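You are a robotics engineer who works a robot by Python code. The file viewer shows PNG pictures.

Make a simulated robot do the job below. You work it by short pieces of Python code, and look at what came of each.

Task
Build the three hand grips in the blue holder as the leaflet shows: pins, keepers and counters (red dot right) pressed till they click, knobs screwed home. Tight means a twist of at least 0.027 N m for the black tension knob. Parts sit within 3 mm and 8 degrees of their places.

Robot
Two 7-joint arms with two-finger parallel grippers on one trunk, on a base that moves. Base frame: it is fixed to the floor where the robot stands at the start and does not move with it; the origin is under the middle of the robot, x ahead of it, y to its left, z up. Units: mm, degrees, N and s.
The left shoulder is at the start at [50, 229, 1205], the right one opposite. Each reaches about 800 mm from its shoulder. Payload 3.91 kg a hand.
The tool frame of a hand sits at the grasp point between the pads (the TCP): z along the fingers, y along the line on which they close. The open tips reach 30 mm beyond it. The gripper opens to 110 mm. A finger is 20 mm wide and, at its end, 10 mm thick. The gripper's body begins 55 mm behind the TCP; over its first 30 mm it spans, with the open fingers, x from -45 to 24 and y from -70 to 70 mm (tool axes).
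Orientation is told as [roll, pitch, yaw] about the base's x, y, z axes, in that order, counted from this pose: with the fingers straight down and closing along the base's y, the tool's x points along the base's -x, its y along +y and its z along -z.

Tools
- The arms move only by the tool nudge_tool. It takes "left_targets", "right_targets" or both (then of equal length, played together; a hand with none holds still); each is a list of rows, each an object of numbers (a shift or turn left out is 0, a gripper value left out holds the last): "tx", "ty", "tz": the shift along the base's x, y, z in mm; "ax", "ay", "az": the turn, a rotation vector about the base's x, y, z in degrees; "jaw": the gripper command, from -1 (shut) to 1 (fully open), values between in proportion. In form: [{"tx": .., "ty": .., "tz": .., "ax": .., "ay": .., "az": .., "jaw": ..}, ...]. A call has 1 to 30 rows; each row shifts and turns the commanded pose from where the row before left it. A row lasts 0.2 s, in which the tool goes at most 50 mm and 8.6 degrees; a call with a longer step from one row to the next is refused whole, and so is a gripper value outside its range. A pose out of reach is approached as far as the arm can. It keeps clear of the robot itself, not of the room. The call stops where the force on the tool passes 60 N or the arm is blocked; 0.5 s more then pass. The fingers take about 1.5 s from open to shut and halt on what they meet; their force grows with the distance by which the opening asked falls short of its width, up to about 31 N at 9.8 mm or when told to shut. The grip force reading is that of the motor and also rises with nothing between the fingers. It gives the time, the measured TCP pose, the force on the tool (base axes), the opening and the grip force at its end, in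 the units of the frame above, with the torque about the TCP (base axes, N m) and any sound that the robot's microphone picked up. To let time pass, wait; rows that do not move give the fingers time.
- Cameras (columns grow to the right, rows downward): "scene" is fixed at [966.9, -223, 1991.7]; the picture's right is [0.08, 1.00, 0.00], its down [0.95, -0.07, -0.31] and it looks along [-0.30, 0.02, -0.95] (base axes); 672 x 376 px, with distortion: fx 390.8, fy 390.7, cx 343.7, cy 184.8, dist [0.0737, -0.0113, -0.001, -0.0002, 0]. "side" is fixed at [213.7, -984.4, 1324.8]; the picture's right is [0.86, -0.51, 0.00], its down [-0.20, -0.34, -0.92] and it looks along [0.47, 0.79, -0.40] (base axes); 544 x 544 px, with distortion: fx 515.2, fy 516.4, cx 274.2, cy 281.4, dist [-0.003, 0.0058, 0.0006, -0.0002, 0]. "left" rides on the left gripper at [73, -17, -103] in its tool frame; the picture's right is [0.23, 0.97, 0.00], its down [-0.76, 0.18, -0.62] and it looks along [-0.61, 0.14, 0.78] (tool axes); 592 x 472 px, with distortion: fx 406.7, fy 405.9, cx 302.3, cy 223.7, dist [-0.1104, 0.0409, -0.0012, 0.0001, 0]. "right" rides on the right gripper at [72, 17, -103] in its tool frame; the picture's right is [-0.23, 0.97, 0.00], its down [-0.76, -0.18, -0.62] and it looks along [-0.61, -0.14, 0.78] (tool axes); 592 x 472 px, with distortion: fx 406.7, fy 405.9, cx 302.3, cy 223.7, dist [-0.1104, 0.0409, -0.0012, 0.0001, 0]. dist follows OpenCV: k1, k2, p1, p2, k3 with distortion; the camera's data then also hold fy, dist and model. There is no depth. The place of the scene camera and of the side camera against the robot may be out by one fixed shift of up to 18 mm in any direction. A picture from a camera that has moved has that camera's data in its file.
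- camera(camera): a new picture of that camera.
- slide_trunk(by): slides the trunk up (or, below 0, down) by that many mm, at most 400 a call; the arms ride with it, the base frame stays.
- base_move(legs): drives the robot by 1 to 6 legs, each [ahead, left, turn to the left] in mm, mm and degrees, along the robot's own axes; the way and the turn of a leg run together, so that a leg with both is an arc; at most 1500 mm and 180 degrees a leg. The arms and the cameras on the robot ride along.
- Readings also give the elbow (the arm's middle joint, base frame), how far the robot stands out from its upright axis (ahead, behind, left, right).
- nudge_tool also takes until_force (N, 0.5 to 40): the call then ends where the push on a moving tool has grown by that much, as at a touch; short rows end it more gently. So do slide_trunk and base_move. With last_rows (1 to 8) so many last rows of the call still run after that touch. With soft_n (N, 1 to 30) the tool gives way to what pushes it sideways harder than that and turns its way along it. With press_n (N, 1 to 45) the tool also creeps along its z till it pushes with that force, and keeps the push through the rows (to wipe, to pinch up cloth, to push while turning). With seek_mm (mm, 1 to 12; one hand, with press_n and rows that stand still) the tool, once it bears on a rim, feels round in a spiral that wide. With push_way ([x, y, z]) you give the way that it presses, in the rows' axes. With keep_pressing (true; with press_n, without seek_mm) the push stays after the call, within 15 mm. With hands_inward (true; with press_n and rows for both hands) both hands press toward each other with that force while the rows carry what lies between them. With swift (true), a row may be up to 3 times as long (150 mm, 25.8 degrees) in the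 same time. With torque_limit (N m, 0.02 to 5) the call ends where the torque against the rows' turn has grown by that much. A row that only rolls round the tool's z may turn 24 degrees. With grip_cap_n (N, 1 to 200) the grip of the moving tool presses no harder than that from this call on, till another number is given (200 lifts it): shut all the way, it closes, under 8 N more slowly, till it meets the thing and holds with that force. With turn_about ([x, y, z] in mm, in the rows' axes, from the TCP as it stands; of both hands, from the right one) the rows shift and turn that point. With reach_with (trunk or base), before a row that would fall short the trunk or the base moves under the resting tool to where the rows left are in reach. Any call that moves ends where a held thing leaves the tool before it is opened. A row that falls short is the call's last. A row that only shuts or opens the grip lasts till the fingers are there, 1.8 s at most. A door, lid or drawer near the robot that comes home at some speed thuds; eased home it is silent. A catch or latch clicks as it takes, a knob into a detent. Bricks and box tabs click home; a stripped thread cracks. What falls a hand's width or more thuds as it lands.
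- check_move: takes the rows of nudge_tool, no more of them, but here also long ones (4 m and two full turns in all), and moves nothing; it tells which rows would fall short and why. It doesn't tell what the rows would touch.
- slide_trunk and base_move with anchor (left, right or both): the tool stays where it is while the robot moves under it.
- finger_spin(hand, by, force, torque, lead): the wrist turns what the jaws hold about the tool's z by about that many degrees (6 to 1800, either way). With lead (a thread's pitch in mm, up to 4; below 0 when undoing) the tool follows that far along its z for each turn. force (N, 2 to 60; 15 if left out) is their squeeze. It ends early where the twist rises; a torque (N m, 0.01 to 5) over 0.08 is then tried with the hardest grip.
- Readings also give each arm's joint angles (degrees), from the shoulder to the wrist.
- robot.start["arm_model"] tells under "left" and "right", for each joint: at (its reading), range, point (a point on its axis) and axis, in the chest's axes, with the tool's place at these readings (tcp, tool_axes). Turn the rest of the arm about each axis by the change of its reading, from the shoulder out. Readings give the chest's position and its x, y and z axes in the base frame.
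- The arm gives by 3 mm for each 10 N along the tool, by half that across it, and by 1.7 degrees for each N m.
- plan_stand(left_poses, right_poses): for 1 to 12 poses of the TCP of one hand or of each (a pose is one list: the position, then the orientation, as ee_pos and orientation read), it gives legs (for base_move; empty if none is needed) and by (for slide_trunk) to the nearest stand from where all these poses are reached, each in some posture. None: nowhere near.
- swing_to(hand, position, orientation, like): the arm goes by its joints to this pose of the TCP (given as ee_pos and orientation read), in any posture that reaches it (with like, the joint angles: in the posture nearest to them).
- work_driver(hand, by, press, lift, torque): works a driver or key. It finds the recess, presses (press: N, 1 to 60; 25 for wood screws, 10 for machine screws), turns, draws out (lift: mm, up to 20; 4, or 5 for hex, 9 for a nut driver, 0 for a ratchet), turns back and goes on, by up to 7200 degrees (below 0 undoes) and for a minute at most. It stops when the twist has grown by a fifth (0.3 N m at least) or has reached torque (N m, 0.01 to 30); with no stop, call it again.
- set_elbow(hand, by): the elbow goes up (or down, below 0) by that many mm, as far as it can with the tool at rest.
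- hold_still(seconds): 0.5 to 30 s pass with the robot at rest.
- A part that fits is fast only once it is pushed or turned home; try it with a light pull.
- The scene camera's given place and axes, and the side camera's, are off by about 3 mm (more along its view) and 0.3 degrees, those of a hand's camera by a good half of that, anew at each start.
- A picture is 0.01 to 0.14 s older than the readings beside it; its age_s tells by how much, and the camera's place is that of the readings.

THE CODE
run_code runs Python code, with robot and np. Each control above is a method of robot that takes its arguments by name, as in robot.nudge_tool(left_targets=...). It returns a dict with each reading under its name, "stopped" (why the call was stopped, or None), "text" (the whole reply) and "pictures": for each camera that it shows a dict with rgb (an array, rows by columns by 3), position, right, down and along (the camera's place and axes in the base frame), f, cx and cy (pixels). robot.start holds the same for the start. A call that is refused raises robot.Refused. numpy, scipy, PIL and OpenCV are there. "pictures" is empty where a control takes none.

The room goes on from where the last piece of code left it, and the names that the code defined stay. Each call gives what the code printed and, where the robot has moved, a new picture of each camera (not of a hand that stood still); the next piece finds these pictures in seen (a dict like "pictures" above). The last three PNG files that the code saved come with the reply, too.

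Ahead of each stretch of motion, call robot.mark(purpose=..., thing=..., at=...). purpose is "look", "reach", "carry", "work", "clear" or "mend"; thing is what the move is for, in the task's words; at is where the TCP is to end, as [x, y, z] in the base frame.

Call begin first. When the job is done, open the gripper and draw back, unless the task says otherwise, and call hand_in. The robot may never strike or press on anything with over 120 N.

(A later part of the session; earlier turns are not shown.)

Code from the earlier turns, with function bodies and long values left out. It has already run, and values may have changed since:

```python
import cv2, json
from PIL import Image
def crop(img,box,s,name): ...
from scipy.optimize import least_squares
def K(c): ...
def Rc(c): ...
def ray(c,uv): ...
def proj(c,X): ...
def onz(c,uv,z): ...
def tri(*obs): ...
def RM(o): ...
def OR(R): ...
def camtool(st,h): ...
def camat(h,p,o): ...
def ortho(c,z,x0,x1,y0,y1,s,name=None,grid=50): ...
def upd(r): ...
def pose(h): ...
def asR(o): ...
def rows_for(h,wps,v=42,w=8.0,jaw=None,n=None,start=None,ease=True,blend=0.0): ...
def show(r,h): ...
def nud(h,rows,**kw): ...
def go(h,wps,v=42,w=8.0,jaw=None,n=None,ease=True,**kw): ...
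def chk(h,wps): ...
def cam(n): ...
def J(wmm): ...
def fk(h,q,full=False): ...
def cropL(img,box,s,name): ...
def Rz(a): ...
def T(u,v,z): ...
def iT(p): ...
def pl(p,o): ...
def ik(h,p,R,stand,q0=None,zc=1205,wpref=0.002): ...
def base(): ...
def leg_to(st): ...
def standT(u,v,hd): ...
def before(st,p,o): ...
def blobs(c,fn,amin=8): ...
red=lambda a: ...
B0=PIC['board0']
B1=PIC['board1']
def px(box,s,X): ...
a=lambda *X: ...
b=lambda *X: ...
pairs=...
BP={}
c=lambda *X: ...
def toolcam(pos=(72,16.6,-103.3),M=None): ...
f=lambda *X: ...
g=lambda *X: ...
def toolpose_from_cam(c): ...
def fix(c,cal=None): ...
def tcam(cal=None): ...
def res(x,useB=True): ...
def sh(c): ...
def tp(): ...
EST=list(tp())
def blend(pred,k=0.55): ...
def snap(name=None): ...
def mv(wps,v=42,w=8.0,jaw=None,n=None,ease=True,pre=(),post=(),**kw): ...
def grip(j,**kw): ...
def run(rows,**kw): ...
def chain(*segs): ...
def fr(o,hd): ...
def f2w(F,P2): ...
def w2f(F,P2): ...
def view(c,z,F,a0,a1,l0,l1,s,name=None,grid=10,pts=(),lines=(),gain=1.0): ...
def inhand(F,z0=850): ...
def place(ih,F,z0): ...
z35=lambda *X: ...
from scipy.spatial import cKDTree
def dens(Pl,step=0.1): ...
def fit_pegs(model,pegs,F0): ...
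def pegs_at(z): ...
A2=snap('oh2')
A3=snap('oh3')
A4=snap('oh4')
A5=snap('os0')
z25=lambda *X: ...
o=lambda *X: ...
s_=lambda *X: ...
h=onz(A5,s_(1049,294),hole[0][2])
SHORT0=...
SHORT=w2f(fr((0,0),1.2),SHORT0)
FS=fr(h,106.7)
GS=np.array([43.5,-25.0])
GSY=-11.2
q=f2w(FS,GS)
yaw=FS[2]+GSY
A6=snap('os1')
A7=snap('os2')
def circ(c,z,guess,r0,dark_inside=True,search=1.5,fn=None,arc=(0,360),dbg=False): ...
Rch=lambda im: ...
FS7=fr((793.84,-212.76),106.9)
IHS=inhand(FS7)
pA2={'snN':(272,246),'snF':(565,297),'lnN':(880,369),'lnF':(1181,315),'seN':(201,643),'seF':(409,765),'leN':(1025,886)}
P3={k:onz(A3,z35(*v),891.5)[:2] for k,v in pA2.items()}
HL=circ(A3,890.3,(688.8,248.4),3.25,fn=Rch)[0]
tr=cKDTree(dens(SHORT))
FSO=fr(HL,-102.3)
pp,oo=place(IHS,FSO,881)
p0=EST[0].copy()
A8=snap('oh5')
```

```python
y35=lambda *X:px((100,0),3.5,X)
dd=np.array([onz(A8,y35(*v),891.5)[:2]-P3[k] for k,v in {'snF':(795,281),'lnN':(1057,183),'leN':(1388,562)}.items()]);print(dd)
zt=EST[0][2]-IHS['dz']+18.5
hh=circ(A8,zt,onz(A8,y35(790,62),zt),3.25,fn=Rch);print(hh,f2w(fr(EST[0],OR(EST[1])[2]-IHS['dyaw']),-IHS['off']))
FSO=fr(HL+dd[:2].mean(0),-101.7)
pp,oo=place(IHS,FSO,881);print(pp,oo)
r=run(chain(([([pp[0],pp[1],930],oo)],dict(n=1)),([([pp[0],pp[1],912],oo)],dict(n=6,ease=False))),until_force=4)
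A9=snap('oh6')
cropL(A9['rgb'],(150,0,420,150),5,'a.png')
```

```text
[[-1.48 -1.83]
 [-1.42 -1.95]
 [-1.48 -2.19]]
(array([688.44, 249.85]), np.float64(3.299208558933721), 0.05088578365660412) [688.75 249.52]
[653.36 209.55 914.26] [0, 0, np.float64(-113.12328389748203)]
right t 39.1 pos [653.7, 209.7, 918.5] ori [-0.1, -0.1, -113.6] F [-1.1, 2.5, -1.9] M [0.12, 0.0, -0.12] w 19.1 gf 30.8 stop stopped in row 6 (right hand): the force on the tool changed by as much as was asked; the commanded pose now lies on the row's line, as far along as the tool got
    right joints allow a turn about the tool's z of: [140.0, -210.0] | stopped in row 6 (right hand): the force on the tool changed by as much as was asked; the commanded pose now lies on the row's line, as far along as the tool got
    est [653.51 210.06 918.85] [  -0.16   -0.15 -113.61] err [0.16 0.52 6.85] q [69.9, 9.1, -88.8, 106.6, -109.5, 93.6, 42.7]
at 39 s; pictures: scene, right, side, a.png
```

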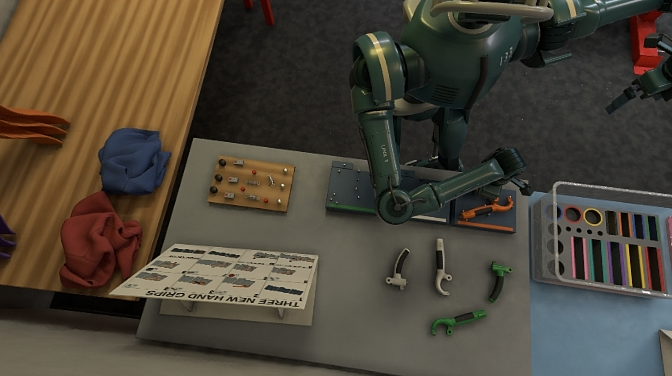

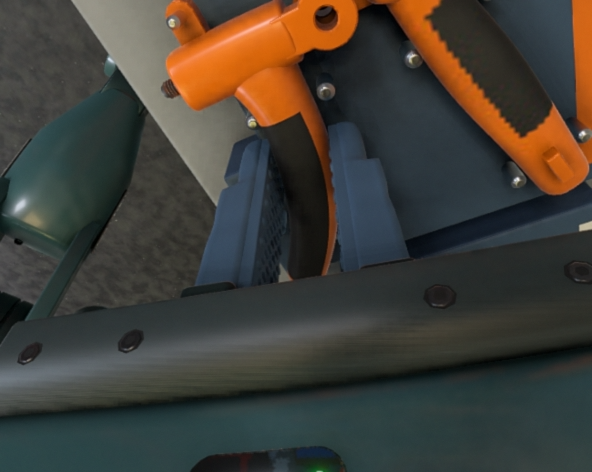

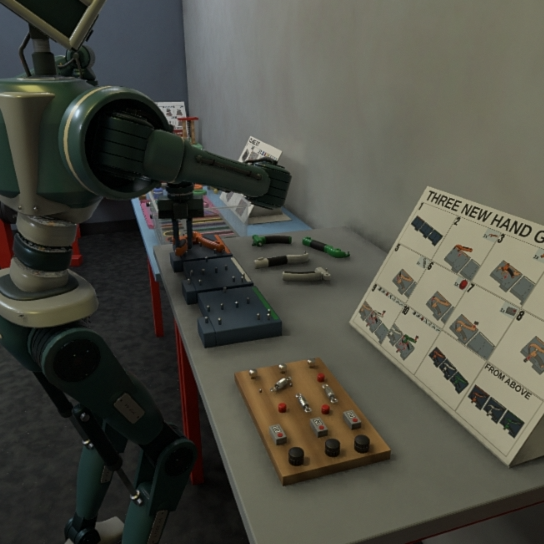

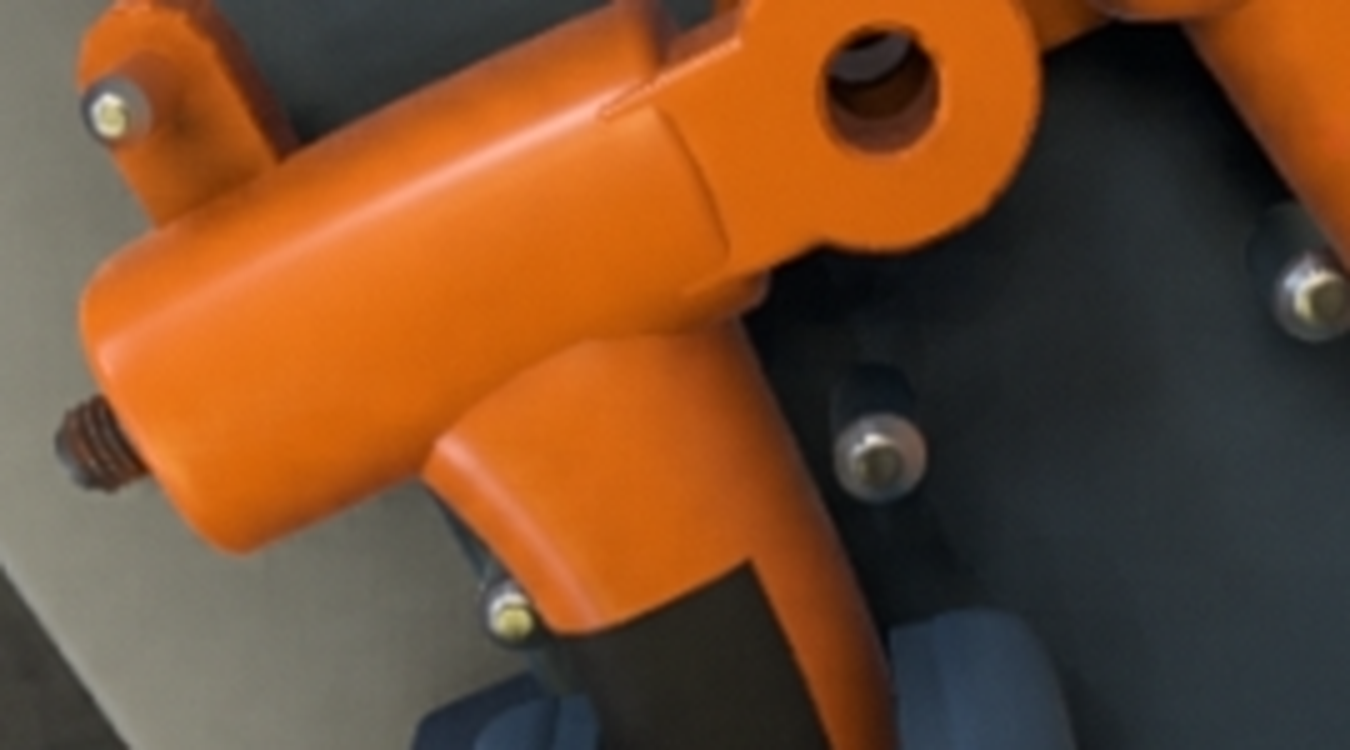

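```python
x5=lambda *X:px((150,0),5,X)
zt=EST[0][2]-IHS['dz']+18.5
hh=circ(A9,zt,onz(A9,x5(881,91),zt),3.25,fn=Rch);print(zt,hh)
dd=np.array([onz(A9,x5(*v),891.5)[:2]-P3[k] for k,v in {'snF':(880,459),'lnN':(1318,296),'snN':(512,614)}.items()]);print(dd,HL+dd.mean(0))
Fh=fr(hh[0],-102.1)
i1=view(A9,890.3,Fh,-8,8,-8,8,40,grid=2,pts=[(0,0,3.2)],gain=2.2)
i2=view(A9,zt-8.5,Fh,-8,8,-8,8,40,grid=2,pts=[(0,0,3.2)],gain=2.2)
i3=view(A9,881,Fh,-8,8,-8,8,40,grid=2,pts=[(0,0,3.2)],gain=2.2)
Image.fromarray(np.hstack([i2,i1,i3])).save('a.png')
view(A9,EST[0][2]-IHS['dz']+10,fr(hh[0],-102.1),-25,110,-65,25,9,'b.png',lines=[SHORT],pts=[list(w2f(Fh,P3[k]+dd.mean(0)))+[2.8] for k in P3]);
```

```text
904.0958878379453 (array([687.62, 246.92]), np.float64(3.178509138778519), 0.08659405540823473)
[[-1.37 -0.29]
 [-1.29 -0.22]
 [-1.75  0.13]] [687.36 248.23]
at 39 s; pictures: a.png, b.png
```

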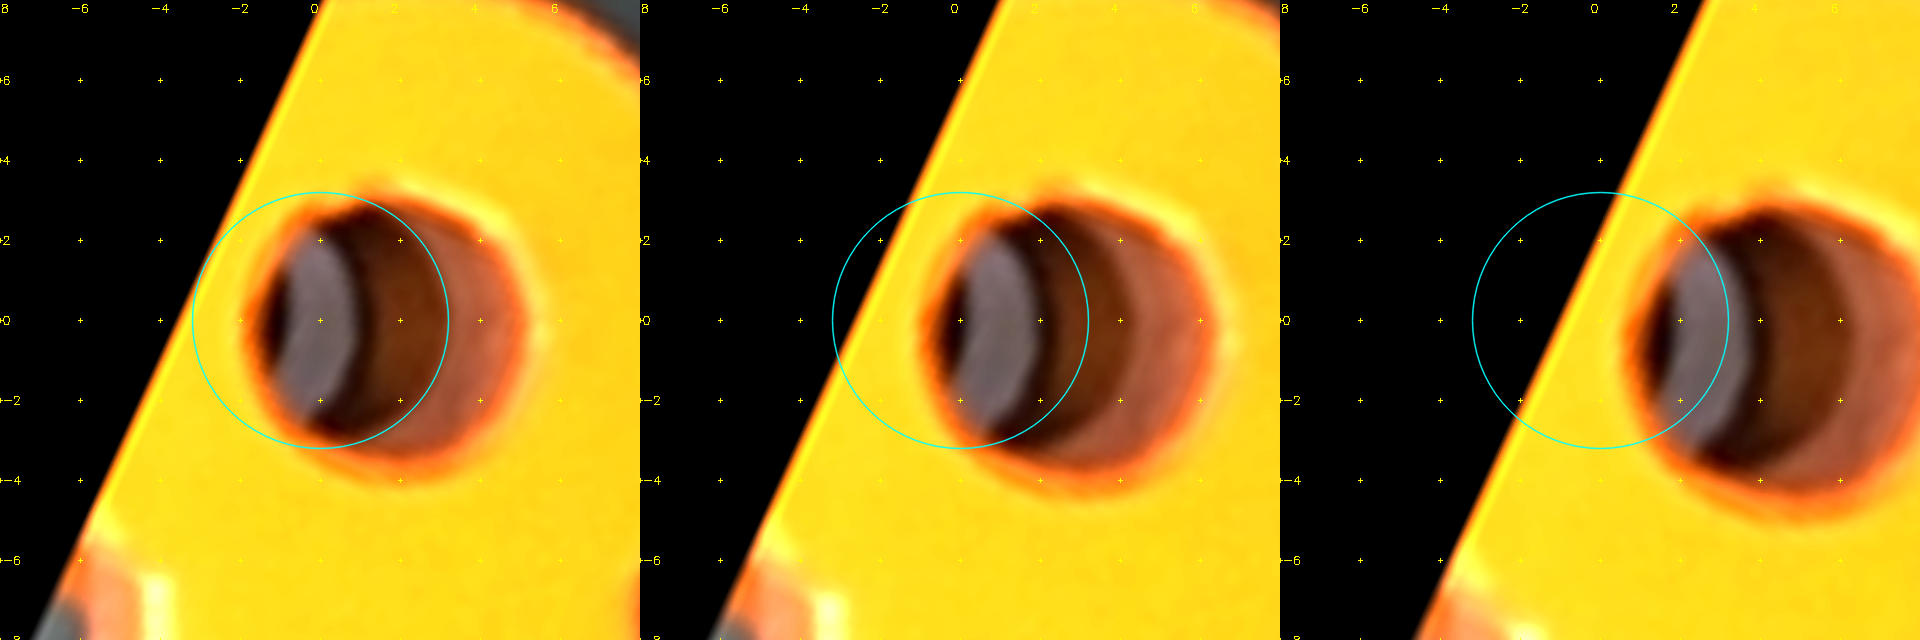

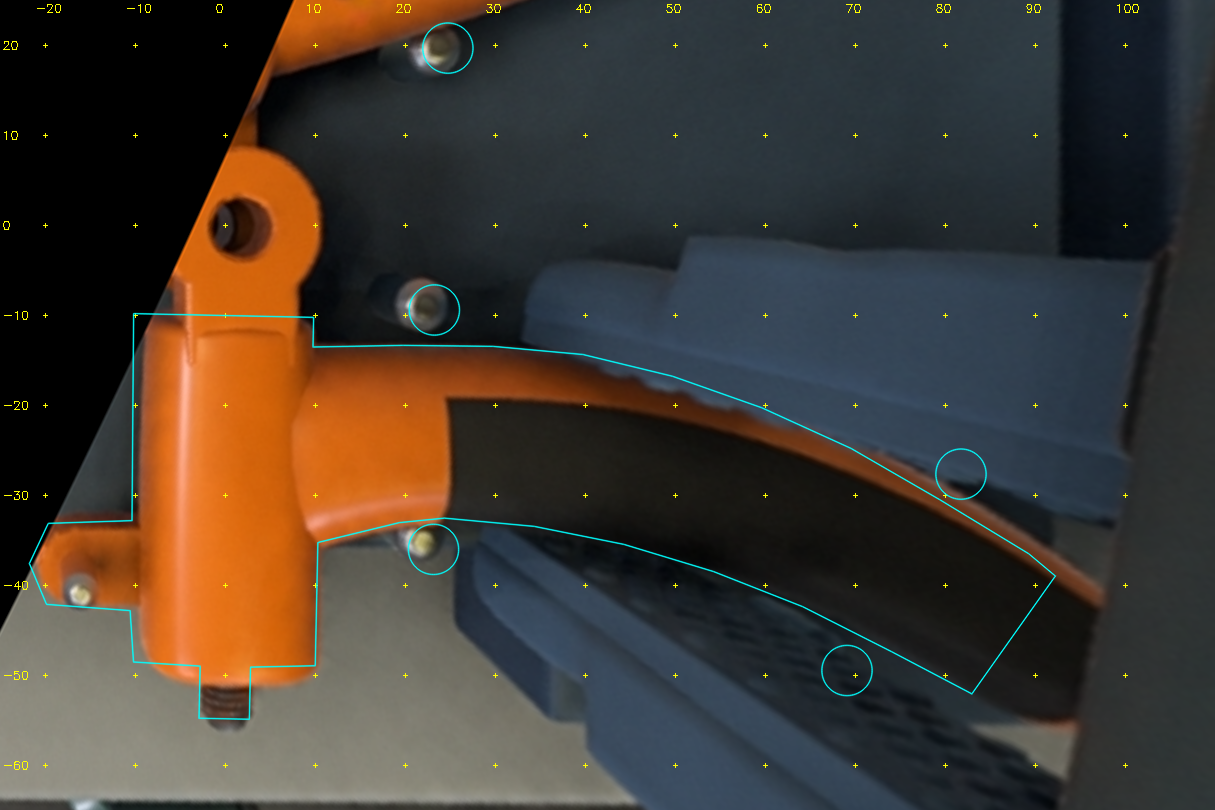

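```python
p0=EST[0].copy();q=p0[:2]+f2w(fr((0,0),-102.1),(-1.15,-0.1))
r=run(chain(([([q[0],q[1],p0[2]],[0,0,-113.5])],dict(n=1)),([([q[0],q[1],912],None)],dict(n=3,ease=False))),until_force=5)
A10=snap('oh7')
cropL(A10['rgb'],(150,0,420,150),5,'a.png')
zt=EST[0][2]-IHS['dz']+18.5
hh=circ(A10,zt,onz(A10,x5(881,91),zt),3.25,fn=Rch);print(zt,hh)
Fh=fr(hh[0],-102.1)
i1=view(A10,zt-8.5,Fh,-8,8,-8,8,40,grid=2,pts=[(0,0,3.2)],gain=2.2)
i3=view(A10,zt-18.5,Fh,-8,8,-8,8,40,grid=2,pts=[(0,0,3.2)],gain=2.2)
Image.fromarray(np.hstack([i1,i3])).save('b.png')
```

```text
right t 40.6 pos [653.3, 209.8, 916.4] ori [0.2, 0.1, -113.2] F [-0.9, 0.1, 0.4] M [0.04, -0.04, -0.06] w 19.1 gf 31.0 stop stopped in row 4 (right hand): the force on the tool changed by as much as was asked; the commanded pose now lies on the row's line, as far along as the tool got
    right joints allow a turn about the tool's z of: [140.0, -220.0] | stopped in row 4 (right hand): the force on the tool changed by as much as was asked; the commanded pose now lies on the row's line, as far along as the tool got
    est [653.64 210.63 915.38] [   0.15    0.02 -113.25] err [-0.02 -0.58  3.38] q [69.6, 9.1, -89.4, 106.5, -110.2, 93.2, 42.5]
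900.6187052740347 (array([687.59, 247.56]), np.float64(3.1545430300587216), 0.04859656013515479)
at 41 s; pictures: scene, right, side, a.png, b.png
```

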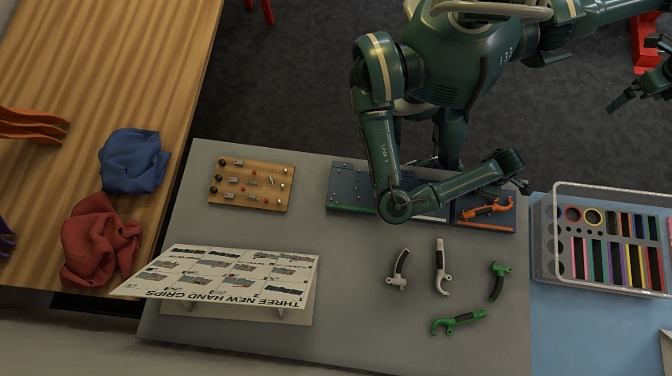

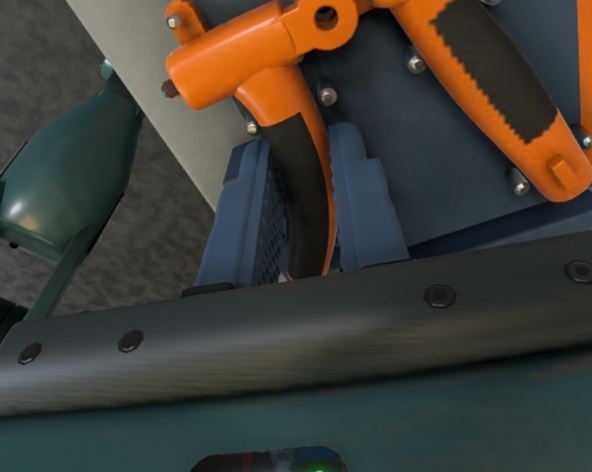

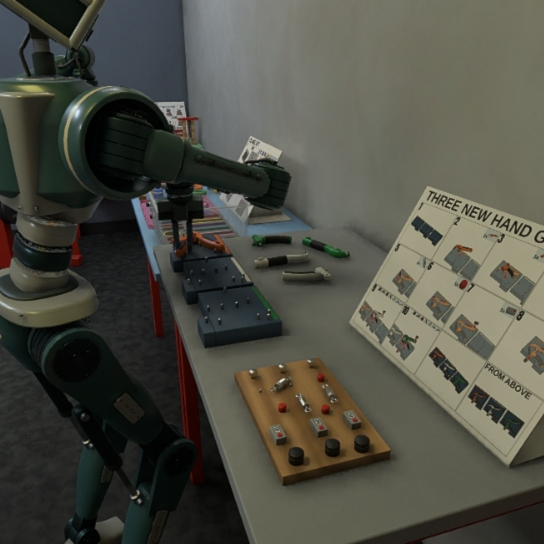

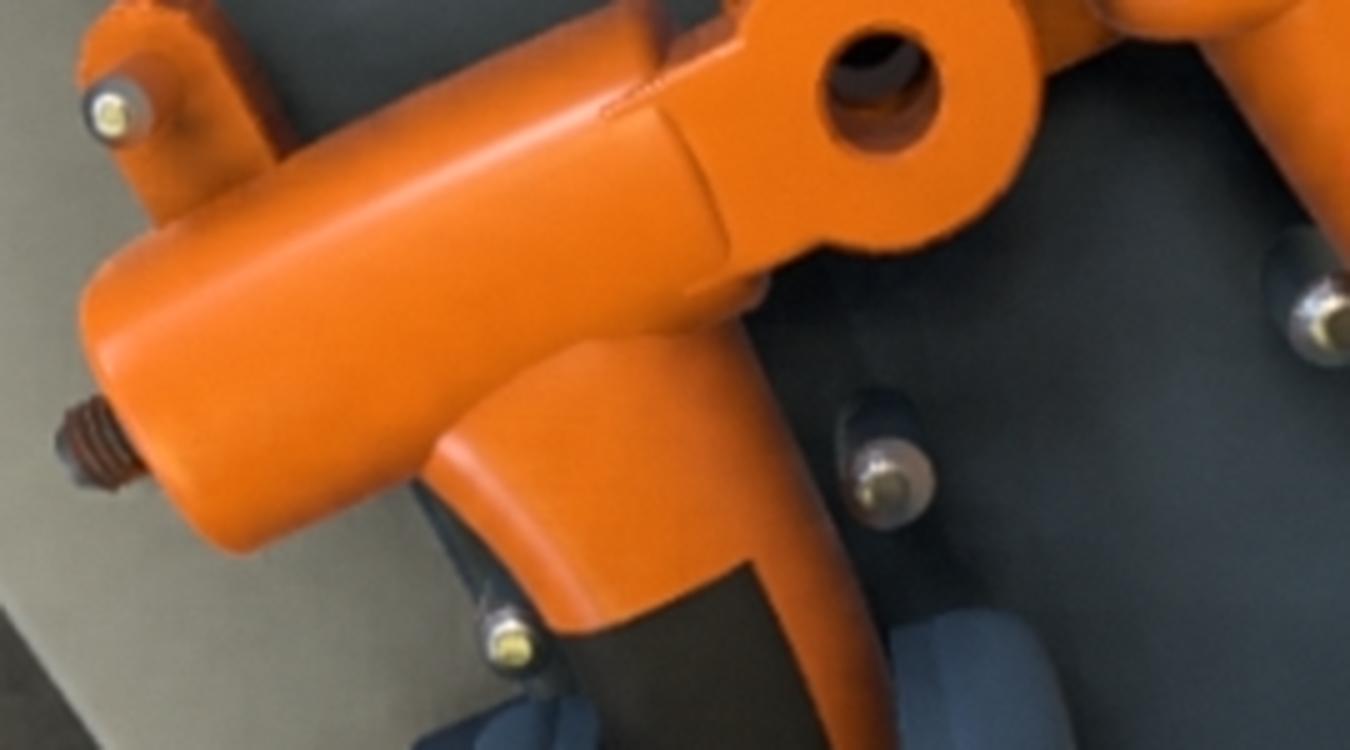

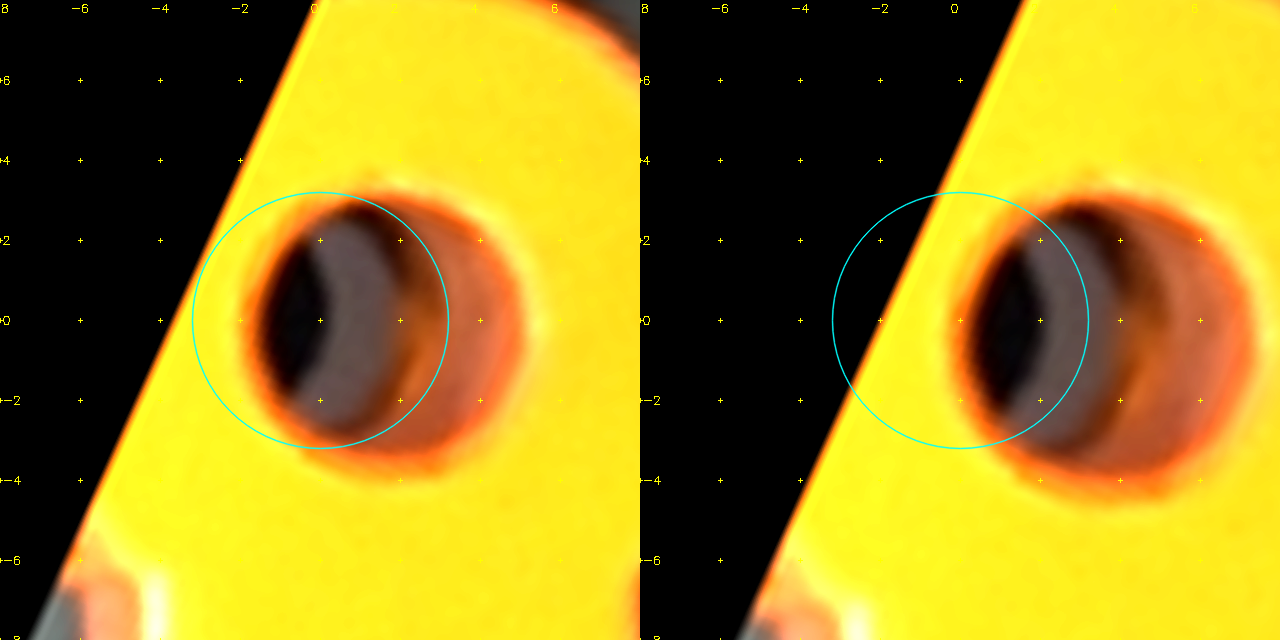

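```python
p0=EST[0].copy();q=p0[:2]+f2w(fr((0,0),-102.1),(-1.0,0.1));y0=OR(EST[1])
r=run(chain(([([q[0],q[1],p0[2]+0.3],[y0[0],y0[1],y0[2]-0.2])],dict(n=1)),([([q[0],q[1],p0[2]-3],None)],dict(n=2,ease=False))),until_force=4)
A11=snap('oh8')
cropL(A11['rgb'],(150,0,420,150),5,'a.png')
def holeview(c,zt,guess,name='b.png',gain=2.0):
    hh=circ(c,zt,guess,3.25,fn=Rch);print(zt,hh)
    Fh=fr(hh[0],-102.1)
    i1=view(c,zt-8.5,Fh,-8,8,-8,8,40,grid=2,pts=[(0,0,3.2)],gain=gain)
    i3=view(c,zt-18.5,Fh,-8,8,-8,8,40,grid=2,pts=[(0,0,3.2)],gain=gain)
    Image.fromarray(np.hstack([i1,i3])).save(name);return hh[0]
zt=EST[0][2]-IHS['dz']+18.5
hh=holeview(A11,zt,onz(A11,x5(881,91),zt))
```

```text
right t 42.0 pos [652.7, 210.3, 916.6] ori [0.2, 0.1, -113.2] F [-0.2, 0.5, 0.8] M [0.01, -0.01, -0.06] w 19.1 gf 30.6 stop stopped in row 3 (right hand): the force on the tool changed by as much as was asked; the commanded pose now lies on the row's line, as far along as the tool got
    right joints allow a turn about the tool's z of: [140.0, -220.0] | stopped in row 3 (right hand): the force on the tool changed by as much as was asked; the commanded pose now lies on the row's line, as far along as the tool got
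    est [653.9  210.28 916.56] [   0.1     0.04 -113.28] err [-0.05 -1.31  4.18] q [69.7, 9.0, -89.3, 106.3, -110.2, 93.1, 42.4]
901.8017962554275 (array([687.9, 247.2]), np.float64(3.150491418515075), 0.05183762250093915)
at 42 s; pictures: scene, side, a.png, b.png
```

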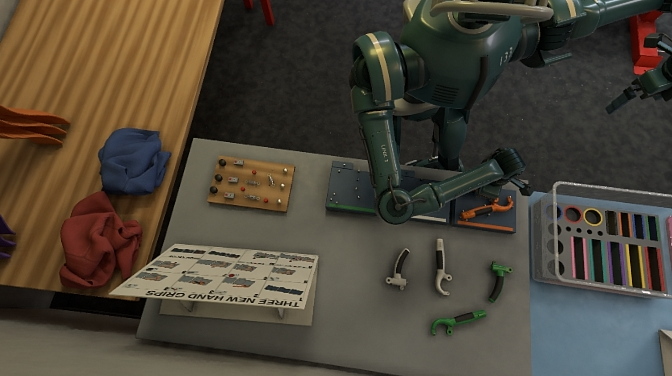

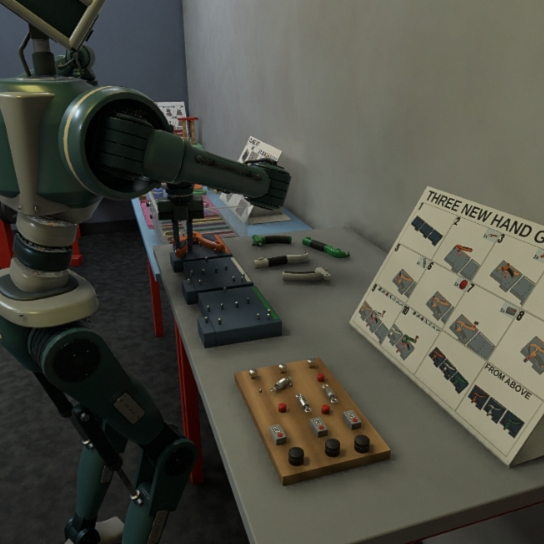

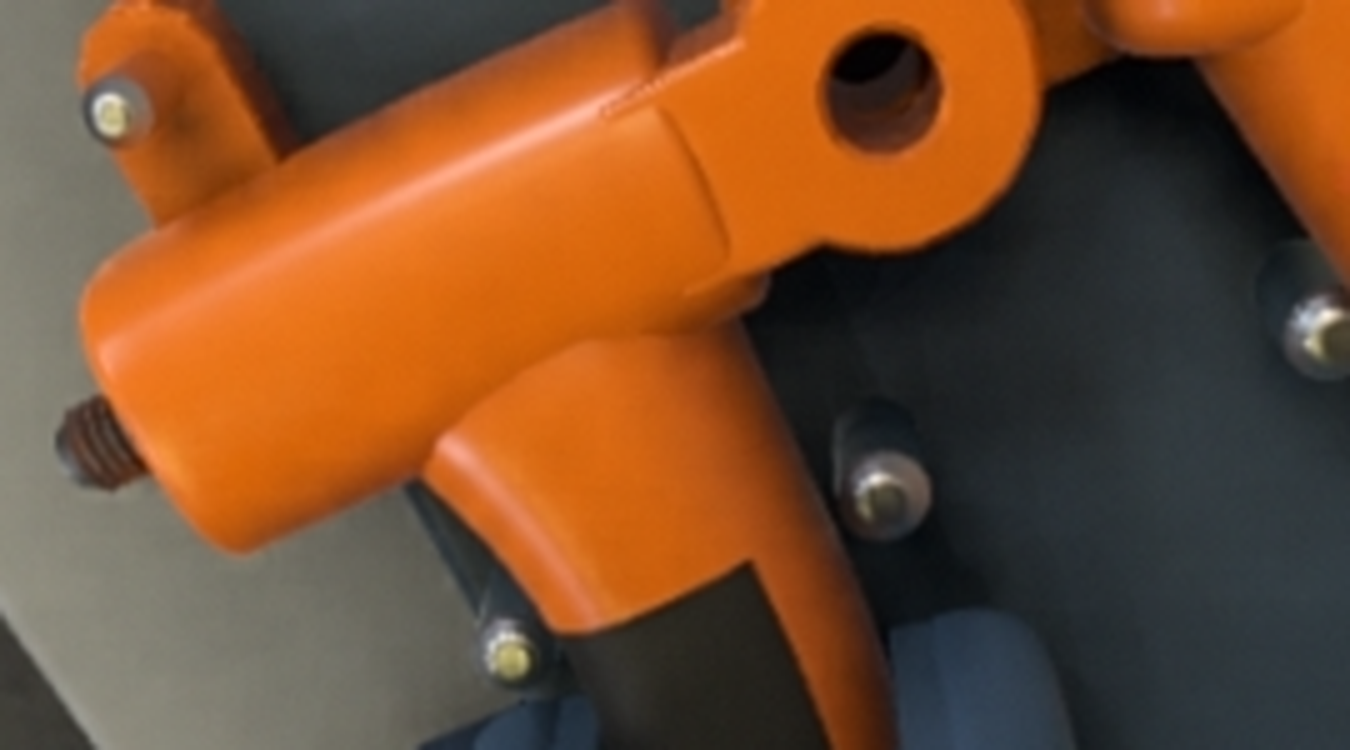

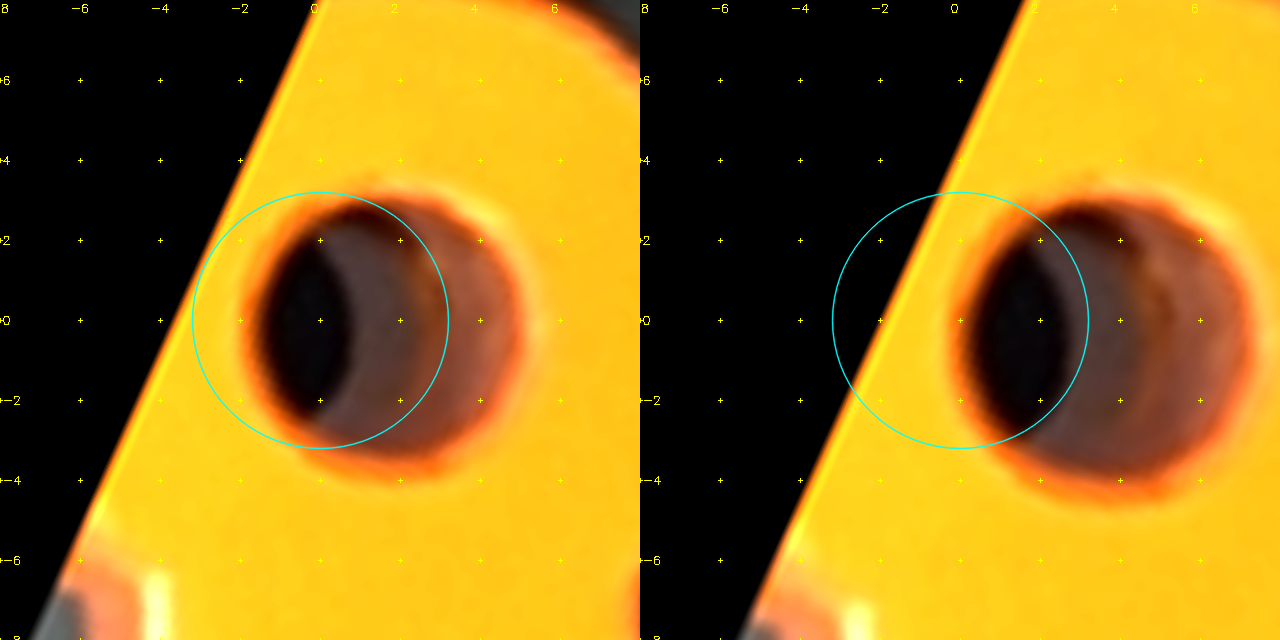

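```python
robot.mark(purpose='clear',thing='short orange handle',at=[670,225,985])
r=grip(J(30))
A12=snap('oh9');print(holeview(A12,900,hh,'c.png'))
p0=EST[0].copy()
chk('right',[([p0[0],p0[1],950],[0,0,-113]),([690,235,985],[0,0,-150]),([700,-100,985],[0,0,-180]),([650,-385,960],[0,0,-192]),([639,-387,900],[0,0,-192])])
r=mv([([p0[0],p0[1],945],[0,0,-113.3]),([690,225,980],[0,0,-150])])
A13=snap('oh10')
cropL(A13['rgb'],(0,0,592,330),2.5,'a.png')
```

```text
right t 42.5 pos [655.1, 210.6, 916.3] ori [0.1, 0.1, -113.4] F [-0.7, 0.3, -0.6] M [0.0, 0.03, 0.01] w 29.9 gf 0.2 stop None
    right joints allow a turn about the tool's z of: [140.0, -220.0]
900 (array([687.27, 247.4 ]), np.float64(3.1984550374556444), 0.049789861975700234)
[687.27 247.4 ]
every row is in reach
right t 44.4 pos [690.7, 225.5, 979.6] ori [0.1, -0.3, -149.9] F [0.1, -0.1, 0.1] M [0.02, 0.02, 0.03] w 29.9 gf 0.1 stop None
    right joints allow a turn about the tool's z of: [100.0, -240.0]
    est [690.22 225.1  979.93] [   0.07   -0.21 -149.94] err [ 0.22  0.1  -0.07] q [76.0, 7.2, -82.6, 100.4, -102.5, 98.1, 73.7]
at 44 s; pictures: scene, right, side, c.png, a.png
```

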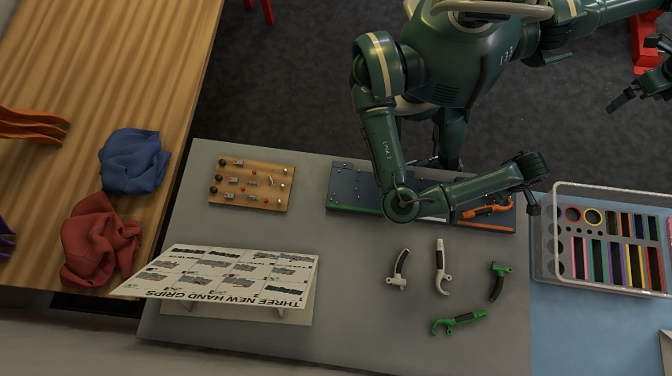

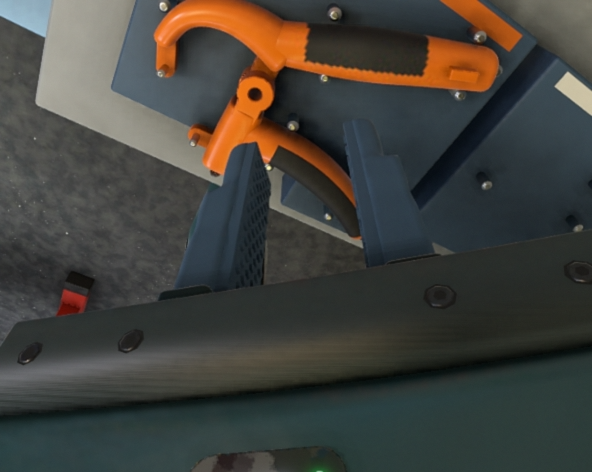

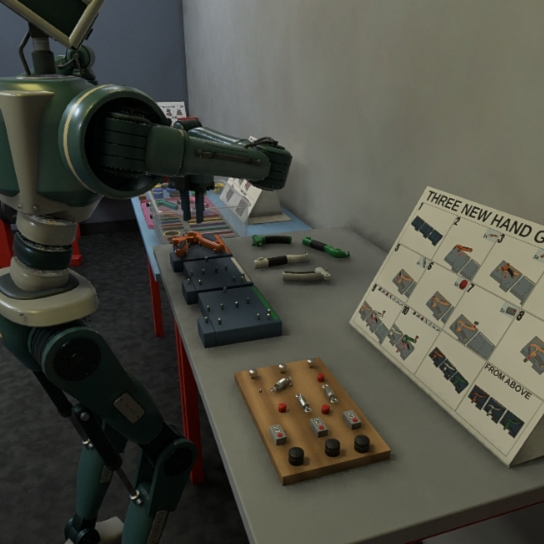

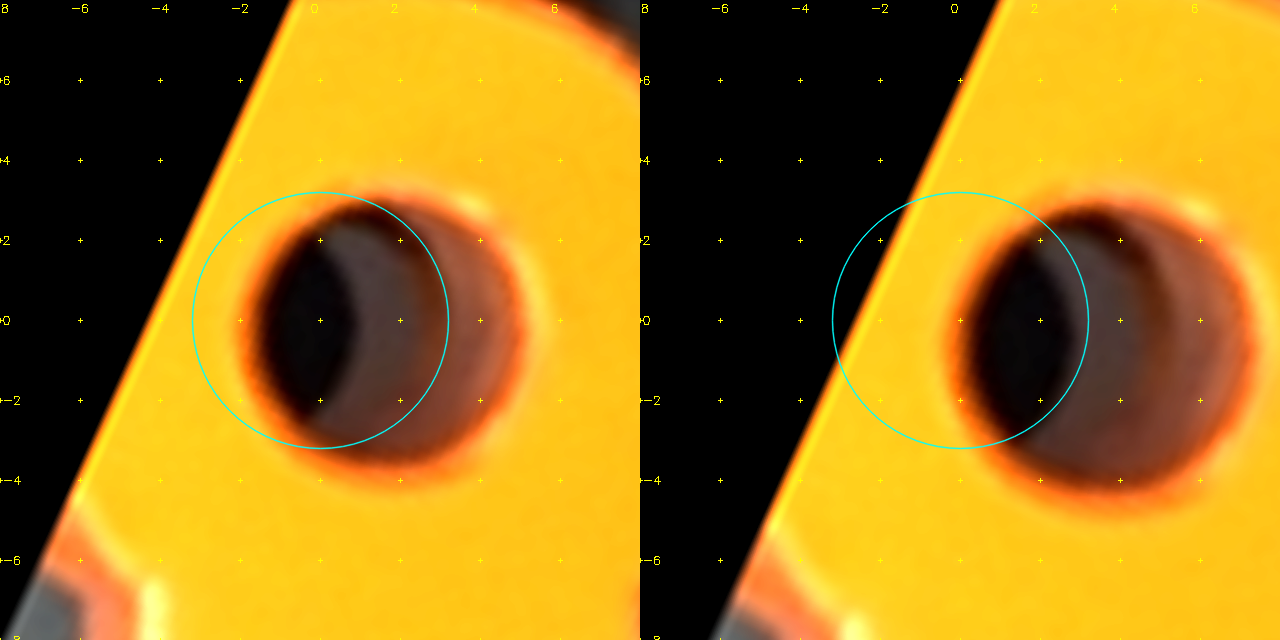

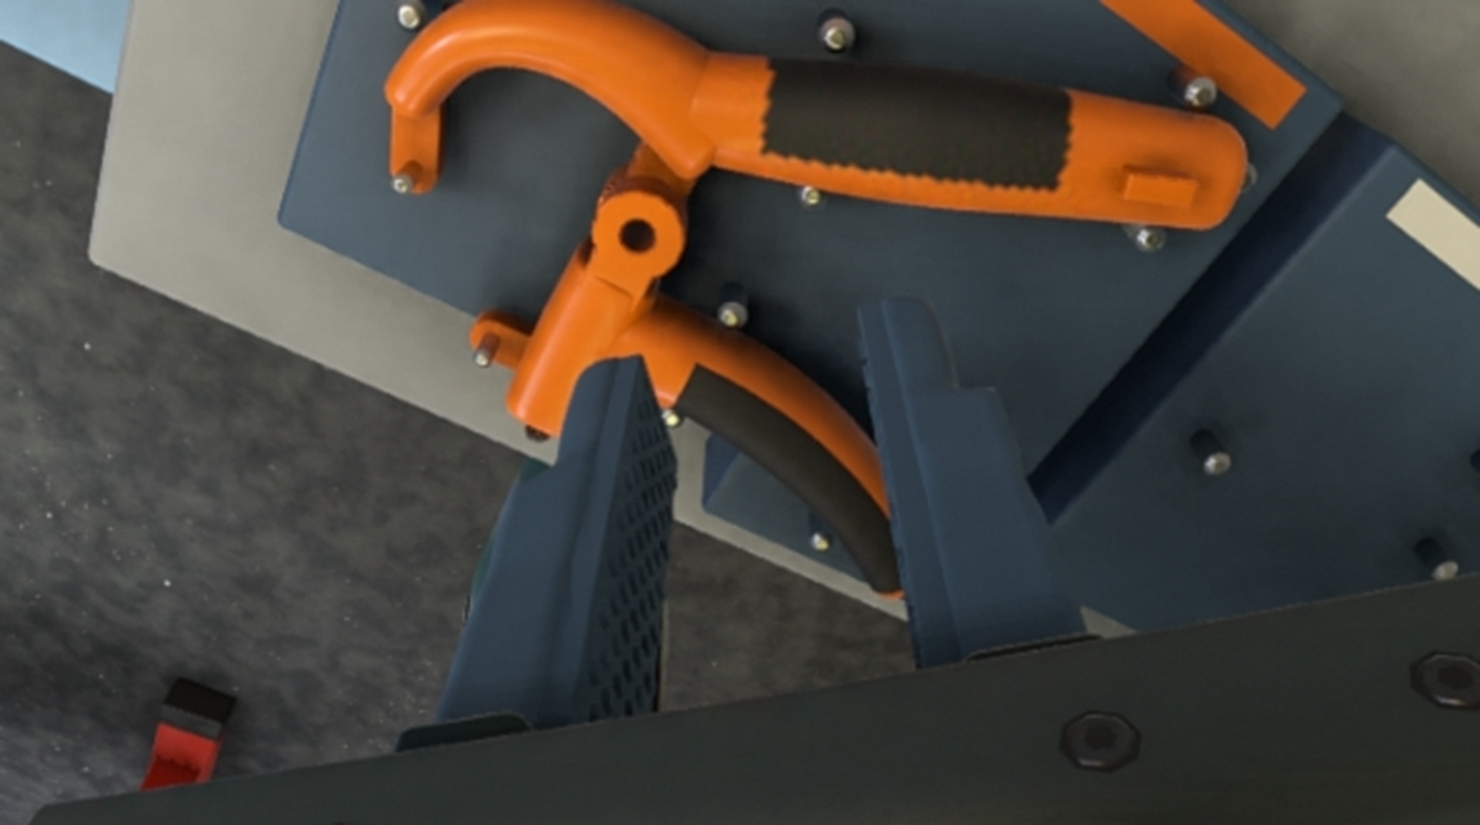

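```python
robot.mark(purpose='reach',thing='pin',at=[639,-387,902])
r=mv([([690,-100,980],[0,0,-175]),([648,-383,945],[0,0,-192])],jaw=J(27))
A14=snap('pin0');print(r['right_elbow'])
cropL(A14['rgb'],(100,0,500,300),3.5,'a.png')
```

```text
right t 48.0 pos [648.0, -383.4, 944.0] ori [0.1, 0.0, 168.0] F [0.1, -0.2, -0.1] M [-0.03, -0.03, -0.03] w 27.1 gf 0.0 stop None
    right joints allow a turn about the tool's z of: [150.0, -190.0]
    est [ 647.95 -383.28  944.85] [  0.04  -0.01 168.01] err [-0.05 -0.28 -0.15] q [62.7, 120.9, -89.5, 118.9, -88.8, 63.2, 22.1]
[382.5, -411.0, 1268.8]
at 48 s; pictures: scene, right, side, a.png
```

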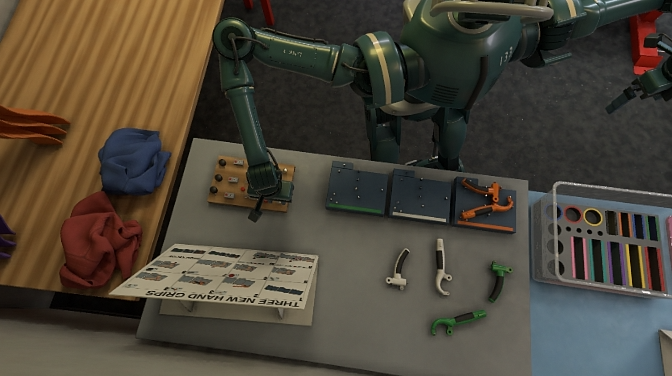

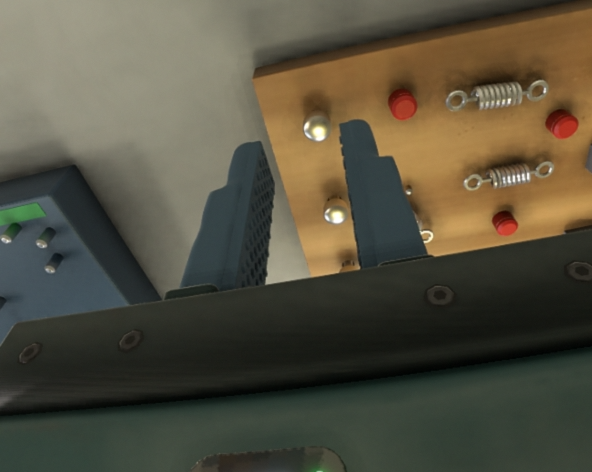

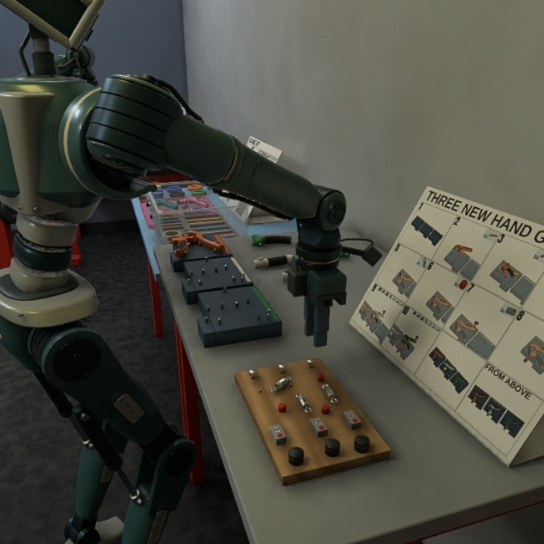

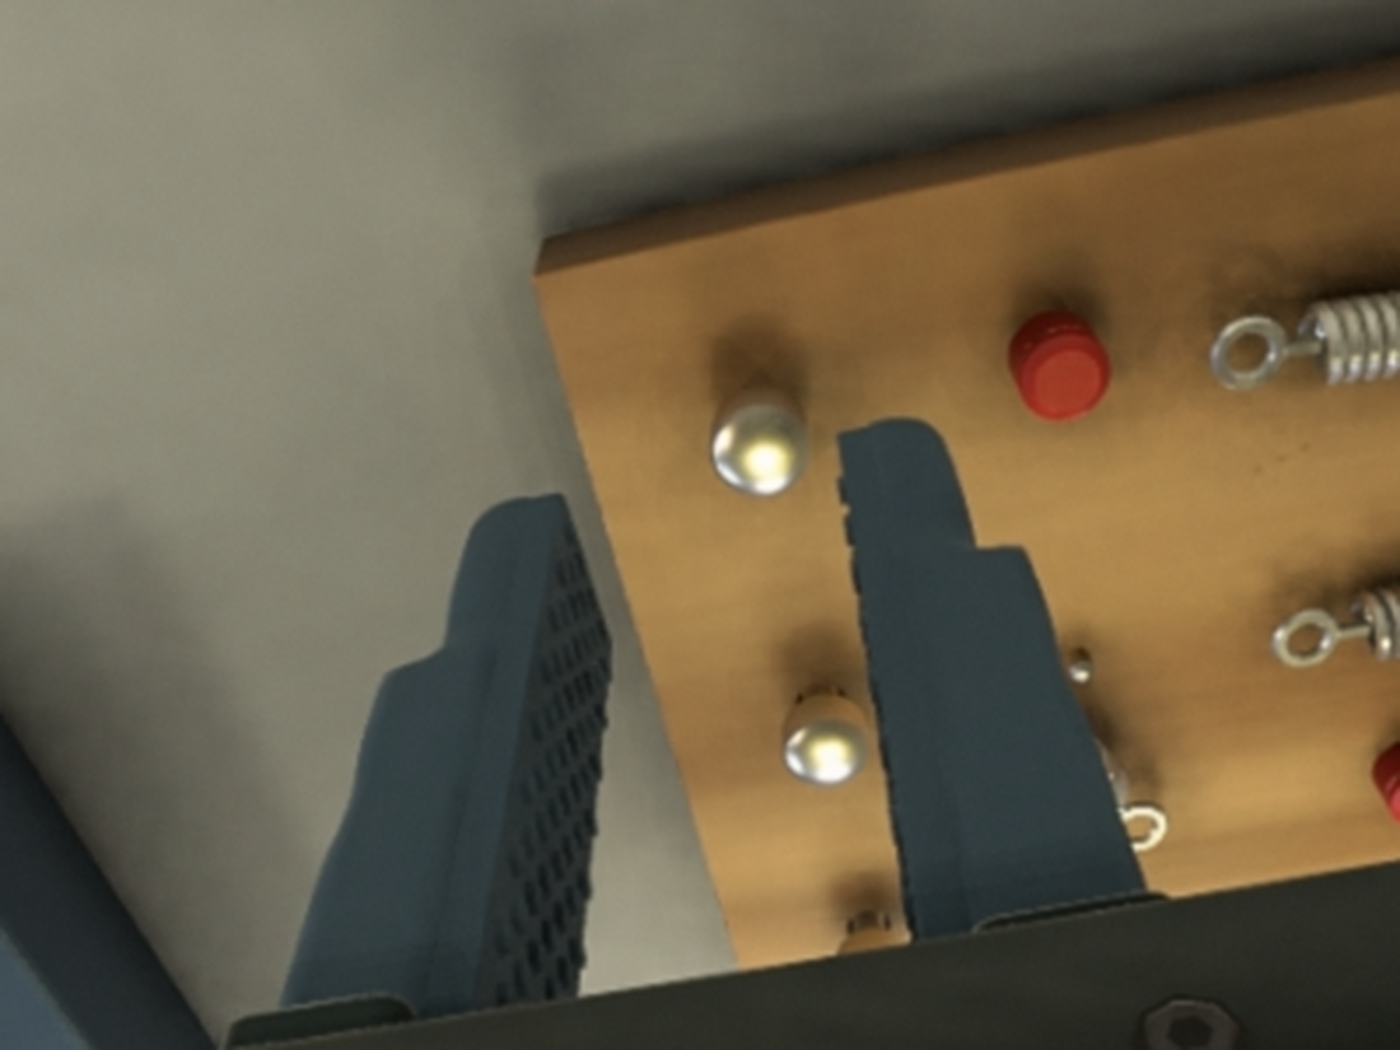

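```python
B0f,B1f=fix(B0),fix(B1)
for k,uv in {'k3':(1063,378),'s3b':(1248,352),'s2b':(1304,638),'peg2':(1080,670),'p3':(760,448),'p2':(824,750)}.items():
    print(k,*tri((B0f,a(*pairs[k][0])),(B1f,b(*pairs[k][1])),(A14,y35(*uv))),onz(A14,y35(*uv),BP[k][2]))
print('corner',*tri((B0f,px((0,0),2,(885,428))),(B1f,b(1268,104)),(A14,y35(534,275))))
Fp=fr(BP['p3'],-102.1)
i1=view(A14,877,Fp,-12,12,-12,14,25,grid=2,pts=[(0,0,6.5)])
i2=view(B0f,877,Fp,-12,12,-12,14,25,grid=2,pts=[(0,0,6.5)])
Image.fromarray(np.hstack([i1,i2])).save('a.png')
cropL(np.clip(cam('side')['rgb']*1.5,0,255).astype(np.uint8),(240,350,330,395),16,'b.png')
```

```text
k3 [ 630.13 -425.19  874.22] [array([ 0.6, -0.2]), array([ 0.4, -0.8]), array([2.6, 0.2])] [ 630.86 -424.14  874.55]
s3b [ 622.11 -448.51  871.08] [array([ 0.4, -0. ]), array([ 0.1, -0.9]), array([2.2, 0.3])] [ 622.95 -447.49  871.6 ]
s2b [ 574.5  -446.62  871.22] [array([ 0.5, -0.1]), array([ 0.1, -0.8]), array([2. , 0.3])] [ 575.57 -445.58  871.74]
peg2 [ 581.47 -414.25  868.6 ] [array([ 0.7, -0.1]), array([ 0.1, -0.6]), array([ 1.9, -0. ])] [ 581.89 -413.35  868.61]
p3 [ 639.06 -386.5   877.76] [array([0.6, 0.1]), array([ 0.3, -1. ]), array([2.4, 0.2])] [ 639.68 -385.6   877.95]
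p2 [ 590.51 -375.7   878.12] [array([ 0.9, -0. ]), array([ 0.4, -1.2]), array([2.7, 0.3])] [ 591.51 -374.59  878.46]
corner [ 668.37 -367.88  866.01] [array([ 0.3, -0.1]), array([ 0.7, -0.6]), array([1.5, 0.4])]
at 48 s; pictures: a.png, b.png
```

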